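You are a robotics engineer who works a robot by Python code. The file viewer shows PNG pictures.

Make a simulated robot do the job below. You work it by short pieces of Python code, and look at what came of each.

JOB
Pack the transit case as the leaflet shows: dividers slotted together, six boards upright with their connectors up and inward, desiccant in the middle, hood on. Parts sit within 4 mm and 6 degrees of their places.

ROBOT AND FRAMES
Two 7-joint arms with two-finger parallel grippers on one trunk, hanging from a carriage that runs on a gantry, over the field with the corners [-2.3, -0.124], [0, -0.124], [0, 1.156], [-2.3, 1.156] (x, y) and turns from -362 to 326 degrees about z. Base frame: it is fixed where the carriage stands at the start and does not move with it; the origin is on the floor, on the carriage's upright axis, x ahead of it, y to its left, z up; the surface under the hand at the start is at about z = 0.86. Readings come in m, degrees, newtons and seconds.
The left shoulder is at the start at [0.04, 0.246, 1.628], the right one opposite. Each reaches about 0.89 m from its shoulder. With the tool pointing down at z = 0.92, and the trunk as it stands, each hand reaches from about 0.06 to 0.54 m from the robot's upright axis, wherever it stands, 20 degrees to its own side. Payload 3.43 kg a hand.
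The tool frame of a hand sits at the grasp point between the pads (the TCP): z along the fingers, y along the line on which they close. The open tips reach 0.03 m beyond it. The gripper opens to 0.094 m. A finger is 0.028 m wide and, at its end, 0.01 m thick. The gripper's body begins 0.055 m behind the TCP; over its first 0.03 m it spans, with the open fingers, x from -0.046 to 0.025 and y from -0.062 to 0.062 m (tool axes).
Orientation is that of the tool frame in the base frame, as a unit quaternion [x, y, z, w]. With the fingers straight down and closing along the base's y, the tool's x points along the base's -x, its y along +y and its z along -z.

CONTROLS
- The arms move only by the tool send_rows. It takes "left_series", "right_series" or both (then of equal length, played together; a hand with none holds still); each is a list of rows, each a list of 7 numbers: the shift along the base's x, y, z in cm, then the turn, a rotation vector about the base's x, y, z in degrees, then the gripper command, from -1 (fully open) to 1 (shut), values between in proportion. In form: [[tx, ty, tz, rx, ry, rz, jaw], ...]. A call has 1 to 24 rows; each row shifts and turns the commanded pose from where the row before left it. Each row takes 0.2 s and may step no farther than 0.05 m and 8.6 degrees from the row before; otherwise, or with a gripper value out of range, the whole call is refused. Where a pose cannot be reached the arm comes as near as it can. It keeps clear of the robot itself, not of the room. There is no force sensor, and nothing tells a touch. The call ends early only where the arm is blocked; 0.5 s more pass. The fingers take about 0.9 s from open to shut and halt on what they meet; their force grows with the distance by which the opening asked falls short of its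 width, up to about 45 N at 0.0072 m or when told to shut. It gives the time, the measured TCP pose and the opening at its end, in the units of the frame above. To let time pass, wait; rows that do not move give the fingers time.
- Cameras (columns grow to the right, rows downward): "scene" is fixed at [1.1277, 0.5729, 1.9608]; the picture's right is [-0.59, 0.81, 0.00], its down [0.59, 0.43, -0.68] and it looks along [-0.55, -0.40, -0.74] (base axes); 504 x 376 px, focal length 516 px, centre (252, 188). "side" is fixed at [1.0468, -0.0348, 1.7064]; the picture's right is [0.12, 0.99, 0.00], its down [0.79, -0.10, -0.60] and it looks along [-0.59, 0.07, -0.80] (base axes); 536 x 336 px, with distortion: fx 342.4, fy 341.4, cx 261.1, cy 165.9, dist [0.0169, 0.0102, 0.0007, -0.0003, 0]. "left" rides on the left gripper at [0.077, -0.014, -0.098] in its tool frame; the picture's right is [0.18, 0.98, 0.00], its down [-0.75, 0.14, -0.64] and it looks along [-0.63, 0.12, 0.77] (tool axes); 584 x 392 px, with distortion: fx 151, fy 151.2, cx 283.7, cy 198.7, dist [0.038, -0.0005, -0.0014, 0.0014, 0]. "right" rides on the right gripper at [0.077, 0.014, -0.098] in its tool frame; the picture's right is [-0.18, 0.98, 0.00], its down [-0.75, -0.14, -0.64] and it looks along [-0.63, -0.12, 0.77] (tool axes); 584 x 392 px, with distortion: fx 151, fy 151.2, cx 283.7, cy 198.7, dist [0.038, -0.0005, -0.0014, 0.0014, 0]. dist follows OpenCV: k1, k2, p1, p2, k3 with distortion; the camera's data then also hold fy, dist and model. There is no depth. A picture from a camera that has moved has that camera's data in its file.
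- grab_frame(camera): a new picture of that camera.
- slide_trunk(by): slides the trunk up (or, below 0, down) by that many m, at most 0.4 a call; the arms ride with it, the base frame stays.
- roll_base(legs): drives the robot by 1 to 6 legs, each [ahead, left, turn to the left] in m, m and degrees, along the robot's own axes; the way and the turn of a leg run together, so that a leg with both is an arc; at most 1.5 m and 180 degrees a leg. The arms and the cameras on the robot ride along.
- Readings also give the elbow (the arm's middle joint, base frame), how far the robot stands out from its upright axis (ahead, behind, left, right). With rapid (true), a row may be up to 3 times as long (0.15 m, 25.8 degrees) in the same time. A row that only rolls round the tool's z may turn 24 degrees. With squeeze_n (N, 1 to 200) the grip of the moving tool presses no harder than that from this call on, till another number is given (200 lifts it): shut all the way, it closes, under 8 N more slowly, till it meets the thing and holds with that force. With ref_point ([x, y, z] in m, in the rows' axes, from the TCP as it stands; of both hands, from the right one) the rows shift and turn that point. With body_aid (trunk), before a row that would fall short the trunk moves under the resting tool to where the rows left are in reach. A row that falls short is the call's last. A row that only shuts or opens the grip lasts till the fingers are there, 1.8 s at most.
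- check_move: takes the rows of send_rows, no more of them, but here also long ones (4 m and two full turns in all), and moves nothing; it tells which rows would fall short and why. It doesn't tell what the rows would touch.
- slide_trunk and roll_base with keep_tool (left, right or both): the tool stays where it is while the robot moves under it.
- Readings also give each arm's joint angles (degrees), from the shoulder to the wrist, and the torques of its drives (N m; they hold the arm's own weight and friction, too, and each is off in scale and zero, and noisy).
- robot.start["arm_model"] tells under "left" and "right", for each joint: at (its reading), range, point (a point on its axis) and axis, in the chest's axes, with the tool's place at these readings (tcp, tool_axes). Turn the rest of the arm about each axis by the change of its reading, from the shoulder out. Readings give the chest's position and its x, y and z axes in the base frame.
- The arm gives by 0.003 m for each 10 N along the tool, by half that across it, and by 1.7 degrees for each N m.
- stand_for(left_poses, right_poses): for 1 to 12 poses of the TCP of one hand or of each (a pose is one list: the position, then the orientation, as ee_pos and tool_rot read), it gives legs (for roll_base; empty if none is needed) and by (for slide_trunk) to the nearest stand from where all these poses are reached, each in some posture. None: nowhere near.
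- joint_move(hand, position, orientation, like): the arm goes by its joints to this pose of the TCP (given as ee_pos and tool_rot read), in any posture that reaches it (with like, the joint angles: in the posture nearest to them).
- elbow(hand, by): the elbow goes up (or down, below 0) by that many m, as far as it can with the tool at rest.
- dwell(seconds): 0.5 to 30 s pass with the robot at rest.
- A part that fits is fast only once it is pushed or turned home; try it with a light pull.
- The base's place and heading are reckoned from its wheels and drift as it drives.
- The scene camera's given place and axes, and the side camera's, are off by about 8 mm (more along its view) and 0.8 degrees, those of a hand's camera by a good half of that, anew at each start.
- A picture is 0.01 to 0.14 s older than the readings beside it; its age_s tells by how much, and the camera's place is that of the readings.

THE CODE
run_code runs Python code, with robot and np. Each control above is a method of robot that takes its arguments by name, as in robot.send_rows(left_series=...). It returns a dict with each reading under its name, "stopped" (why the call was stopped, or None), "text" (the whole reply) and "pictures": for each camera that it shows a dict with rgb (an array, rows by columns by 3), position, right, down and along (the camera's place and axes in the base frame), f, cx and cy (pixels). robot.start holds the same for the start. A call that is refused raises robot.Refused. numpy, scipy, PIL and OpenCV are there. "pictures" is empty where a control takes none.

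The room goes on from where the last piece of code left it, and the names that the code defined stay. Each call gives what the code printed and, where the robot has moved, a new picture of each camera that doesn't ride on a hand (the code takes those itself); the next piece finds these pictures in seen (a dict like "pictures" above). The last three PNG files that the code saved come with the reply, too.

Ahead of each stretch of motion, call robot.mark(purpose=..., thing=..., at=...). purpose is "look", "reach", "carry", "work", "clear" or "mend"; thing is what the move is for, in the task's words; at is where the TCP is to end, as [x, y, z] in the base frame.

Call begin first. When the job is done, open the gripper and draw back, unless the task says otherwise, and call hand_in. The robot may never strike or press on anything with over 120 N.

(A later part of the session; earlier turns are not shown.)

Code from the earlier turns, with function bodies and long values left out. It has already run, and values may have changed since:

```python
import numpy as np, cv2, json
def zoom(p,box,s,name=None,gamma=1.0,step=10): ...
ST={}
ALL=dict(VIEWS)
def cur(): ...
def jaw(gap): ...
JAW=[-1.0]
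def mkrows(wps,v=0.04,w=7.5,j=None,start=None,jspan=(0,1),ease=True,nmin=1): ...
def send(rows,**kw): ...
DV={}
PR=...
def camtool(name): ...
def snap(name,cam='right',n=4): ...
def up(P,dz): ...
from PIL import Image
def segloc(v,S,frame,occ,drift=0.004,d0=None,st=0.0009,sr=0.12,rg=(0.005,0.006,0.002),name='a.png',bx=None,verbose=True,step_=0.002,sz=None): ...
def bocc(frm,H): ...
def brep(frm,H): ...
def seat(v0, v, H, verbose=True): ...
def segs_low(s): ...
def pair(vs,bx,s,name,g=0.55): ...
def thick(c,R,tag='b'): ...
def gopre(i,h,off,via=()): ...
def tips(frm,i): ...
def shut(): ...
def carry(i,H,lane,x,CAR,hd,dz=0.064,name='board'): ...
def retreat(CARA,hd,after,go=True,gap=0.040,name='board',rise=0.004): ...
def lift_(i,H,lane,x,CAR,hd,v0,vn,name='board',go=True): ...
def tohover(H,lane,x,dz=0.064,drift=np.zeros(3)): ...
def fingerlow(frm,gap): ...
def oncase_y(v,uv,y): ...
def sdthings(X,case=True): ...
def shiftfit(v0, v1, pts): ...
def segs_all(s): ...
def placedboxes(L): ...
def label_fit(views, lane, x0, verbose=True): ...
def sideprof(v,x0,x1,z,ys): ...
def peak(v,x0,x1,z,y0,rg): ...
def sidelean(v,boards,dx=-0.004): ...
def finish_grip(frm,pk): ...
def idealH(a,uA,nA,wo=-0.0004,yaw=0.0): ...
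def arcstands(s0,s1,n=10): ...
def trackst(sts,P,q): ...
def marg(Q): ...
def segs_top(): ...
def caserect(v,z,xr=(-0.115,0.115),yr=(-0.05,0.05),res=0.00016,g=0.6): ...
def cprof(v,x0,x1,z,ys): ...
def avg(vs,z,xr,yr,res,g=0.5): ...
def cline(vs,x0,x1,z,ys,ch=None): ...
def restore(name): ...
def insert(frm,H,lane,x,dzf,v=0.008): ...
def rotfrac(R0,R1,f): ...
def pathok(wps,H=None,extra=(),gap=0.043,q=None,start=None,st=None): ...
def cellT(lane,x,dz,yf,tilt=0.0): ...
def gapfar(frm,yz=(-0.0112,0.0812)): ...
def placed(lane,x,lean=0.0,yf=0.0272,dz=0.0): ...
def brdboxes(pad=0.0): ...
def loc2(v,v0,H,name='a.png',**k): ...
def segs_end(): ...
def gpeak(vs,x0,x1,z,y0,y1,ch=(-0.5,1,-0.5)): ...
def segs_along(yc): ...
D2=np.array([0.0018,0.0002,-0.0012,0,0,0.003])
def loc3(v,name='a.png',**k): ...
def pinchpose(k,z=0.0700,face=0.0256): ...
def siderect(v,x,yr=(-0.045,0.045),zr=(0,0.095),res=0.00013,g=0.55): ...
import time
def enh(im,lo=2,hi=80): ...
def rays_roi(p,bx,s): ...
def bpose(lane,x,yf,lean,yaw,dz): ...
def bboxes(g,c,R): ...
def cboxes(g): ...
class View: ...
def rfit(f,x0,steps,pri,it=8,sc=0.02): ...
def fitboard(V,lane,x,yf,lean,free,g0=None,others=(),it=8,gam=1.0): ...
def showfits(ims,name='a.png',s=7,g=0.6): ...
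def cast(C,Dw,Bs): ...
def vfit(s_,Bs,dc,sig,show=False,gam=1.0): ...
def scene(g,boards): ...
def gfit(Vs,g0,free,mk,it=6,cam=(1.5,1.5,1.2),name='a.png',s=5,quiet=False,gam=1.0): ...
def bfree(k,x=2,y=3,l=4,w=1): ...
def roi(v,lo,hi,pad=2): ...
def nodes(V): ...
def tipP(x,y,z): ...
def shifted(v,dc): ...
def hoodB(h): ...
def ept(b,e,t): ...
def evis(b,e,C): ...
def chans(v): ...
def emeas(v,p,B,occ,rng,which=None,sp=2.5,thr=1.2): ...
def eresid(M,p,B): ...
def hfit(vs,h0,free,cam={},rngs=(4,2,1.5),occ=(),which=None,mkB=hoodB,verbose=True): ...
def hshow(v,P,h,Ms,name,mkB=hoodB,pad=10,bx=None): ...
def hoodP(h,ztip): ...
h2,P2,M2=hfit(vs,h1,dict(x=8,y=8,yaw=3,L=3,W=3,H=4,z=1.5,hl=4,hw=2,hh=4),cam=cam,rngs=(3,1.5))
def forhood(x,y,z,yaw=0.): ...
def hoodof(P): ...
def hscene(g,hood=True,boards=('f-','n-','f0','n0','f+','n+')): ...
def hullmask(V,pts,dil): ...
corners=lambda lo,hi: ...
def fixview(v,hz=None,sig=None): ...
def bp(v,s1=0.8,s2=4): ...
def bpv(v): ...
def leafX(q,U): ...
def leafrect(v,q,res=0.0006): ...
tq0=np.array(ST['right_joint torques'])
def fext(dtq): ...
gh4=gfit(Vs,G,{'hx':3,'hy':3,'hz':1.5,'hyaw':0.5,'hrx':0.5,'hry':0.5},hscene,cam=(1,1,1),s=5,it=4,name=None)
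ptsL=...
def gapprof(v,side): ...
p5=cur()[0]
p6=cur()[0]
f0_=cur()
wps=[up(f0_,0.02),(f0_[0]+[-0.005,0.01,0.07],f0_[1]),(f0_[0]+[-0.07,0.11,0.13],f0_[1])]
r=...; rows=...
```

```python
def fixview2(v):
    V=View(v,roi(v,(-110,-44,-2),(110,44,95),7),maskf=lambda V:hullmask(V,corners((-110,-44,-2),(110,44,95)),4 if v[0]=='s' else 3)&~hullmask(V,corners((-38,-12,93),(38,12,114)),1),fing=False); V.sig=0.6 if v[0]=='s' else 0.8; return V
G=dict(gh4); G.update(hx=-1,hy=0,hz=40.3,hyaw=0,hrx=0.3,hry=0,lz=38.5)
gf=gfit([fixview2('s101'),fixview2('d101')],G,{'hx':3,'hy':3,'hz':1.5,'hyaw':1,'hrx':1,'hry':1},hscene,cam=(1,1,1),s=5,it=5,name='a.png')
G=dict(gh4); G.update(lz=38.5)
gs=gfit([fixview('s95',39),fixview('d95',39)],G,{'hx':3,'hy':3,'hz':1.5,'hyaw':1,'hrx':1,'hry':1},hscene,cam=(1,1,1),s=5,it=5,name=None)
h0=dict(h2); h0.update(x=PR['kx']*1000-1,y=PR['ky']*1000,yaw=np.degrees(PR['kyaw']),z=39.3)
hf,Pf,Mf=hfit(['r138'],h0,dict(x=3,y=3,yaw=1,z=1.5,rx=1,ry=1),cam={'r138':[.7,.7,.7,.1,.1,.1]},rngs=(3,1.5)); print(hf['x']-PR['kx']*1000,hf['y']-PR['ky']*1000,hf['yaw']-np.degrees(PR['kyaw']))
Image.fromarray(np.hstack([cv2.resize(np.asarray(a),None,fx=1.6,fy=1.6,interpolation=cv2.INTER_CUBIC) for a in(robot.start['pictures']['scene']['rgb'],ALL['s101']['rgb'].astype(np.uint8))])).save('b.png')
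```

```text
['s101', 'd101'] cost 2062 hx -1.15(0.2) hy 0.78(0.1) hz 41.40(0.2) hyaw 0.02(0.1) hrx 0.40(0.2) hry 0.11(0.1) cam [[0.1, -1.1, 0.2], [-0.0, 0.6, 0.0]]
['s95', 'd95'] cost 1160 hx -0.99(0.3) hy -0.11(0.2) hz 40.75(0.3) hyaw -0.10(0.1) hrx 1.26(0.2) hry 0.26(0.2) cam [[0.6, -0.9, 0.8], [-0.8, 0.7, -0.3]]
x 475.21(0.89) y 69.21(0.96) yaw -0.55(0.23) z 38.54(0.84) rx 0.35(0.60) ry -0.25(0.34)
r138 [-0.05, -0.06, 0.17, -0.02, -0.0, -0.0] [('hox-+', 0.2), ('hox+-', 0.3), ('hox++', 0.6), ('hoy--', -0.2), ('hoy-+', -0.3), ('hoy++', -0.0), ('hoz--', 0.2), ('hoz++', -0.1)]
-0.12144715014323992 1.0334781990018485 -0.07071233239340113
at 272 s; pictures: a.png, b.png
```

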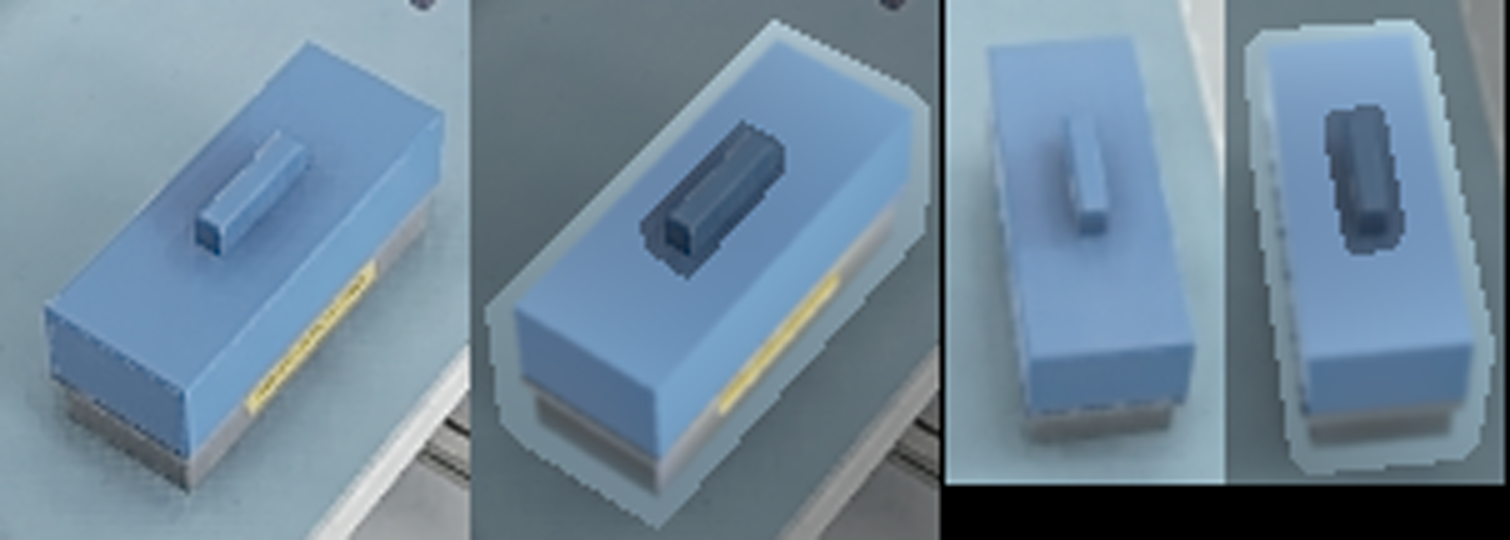

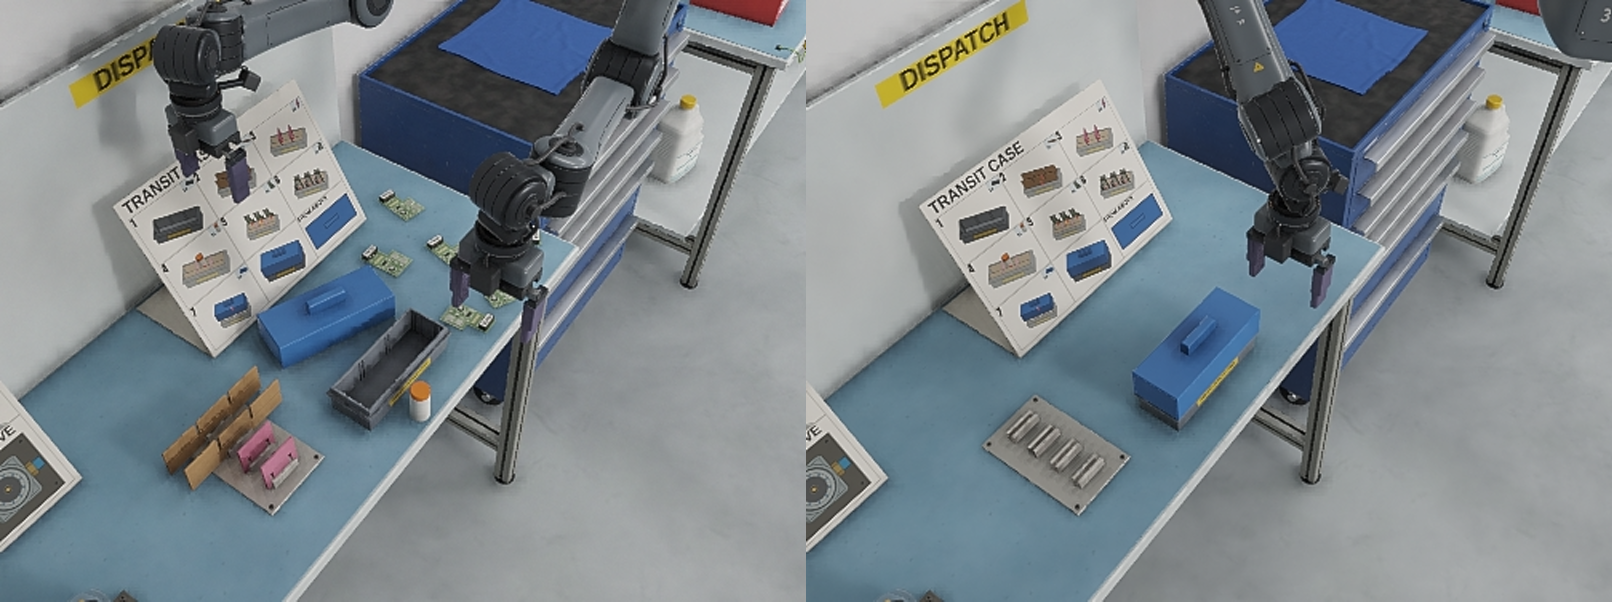

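Request:
hand_in()

```text
Handed in.
```

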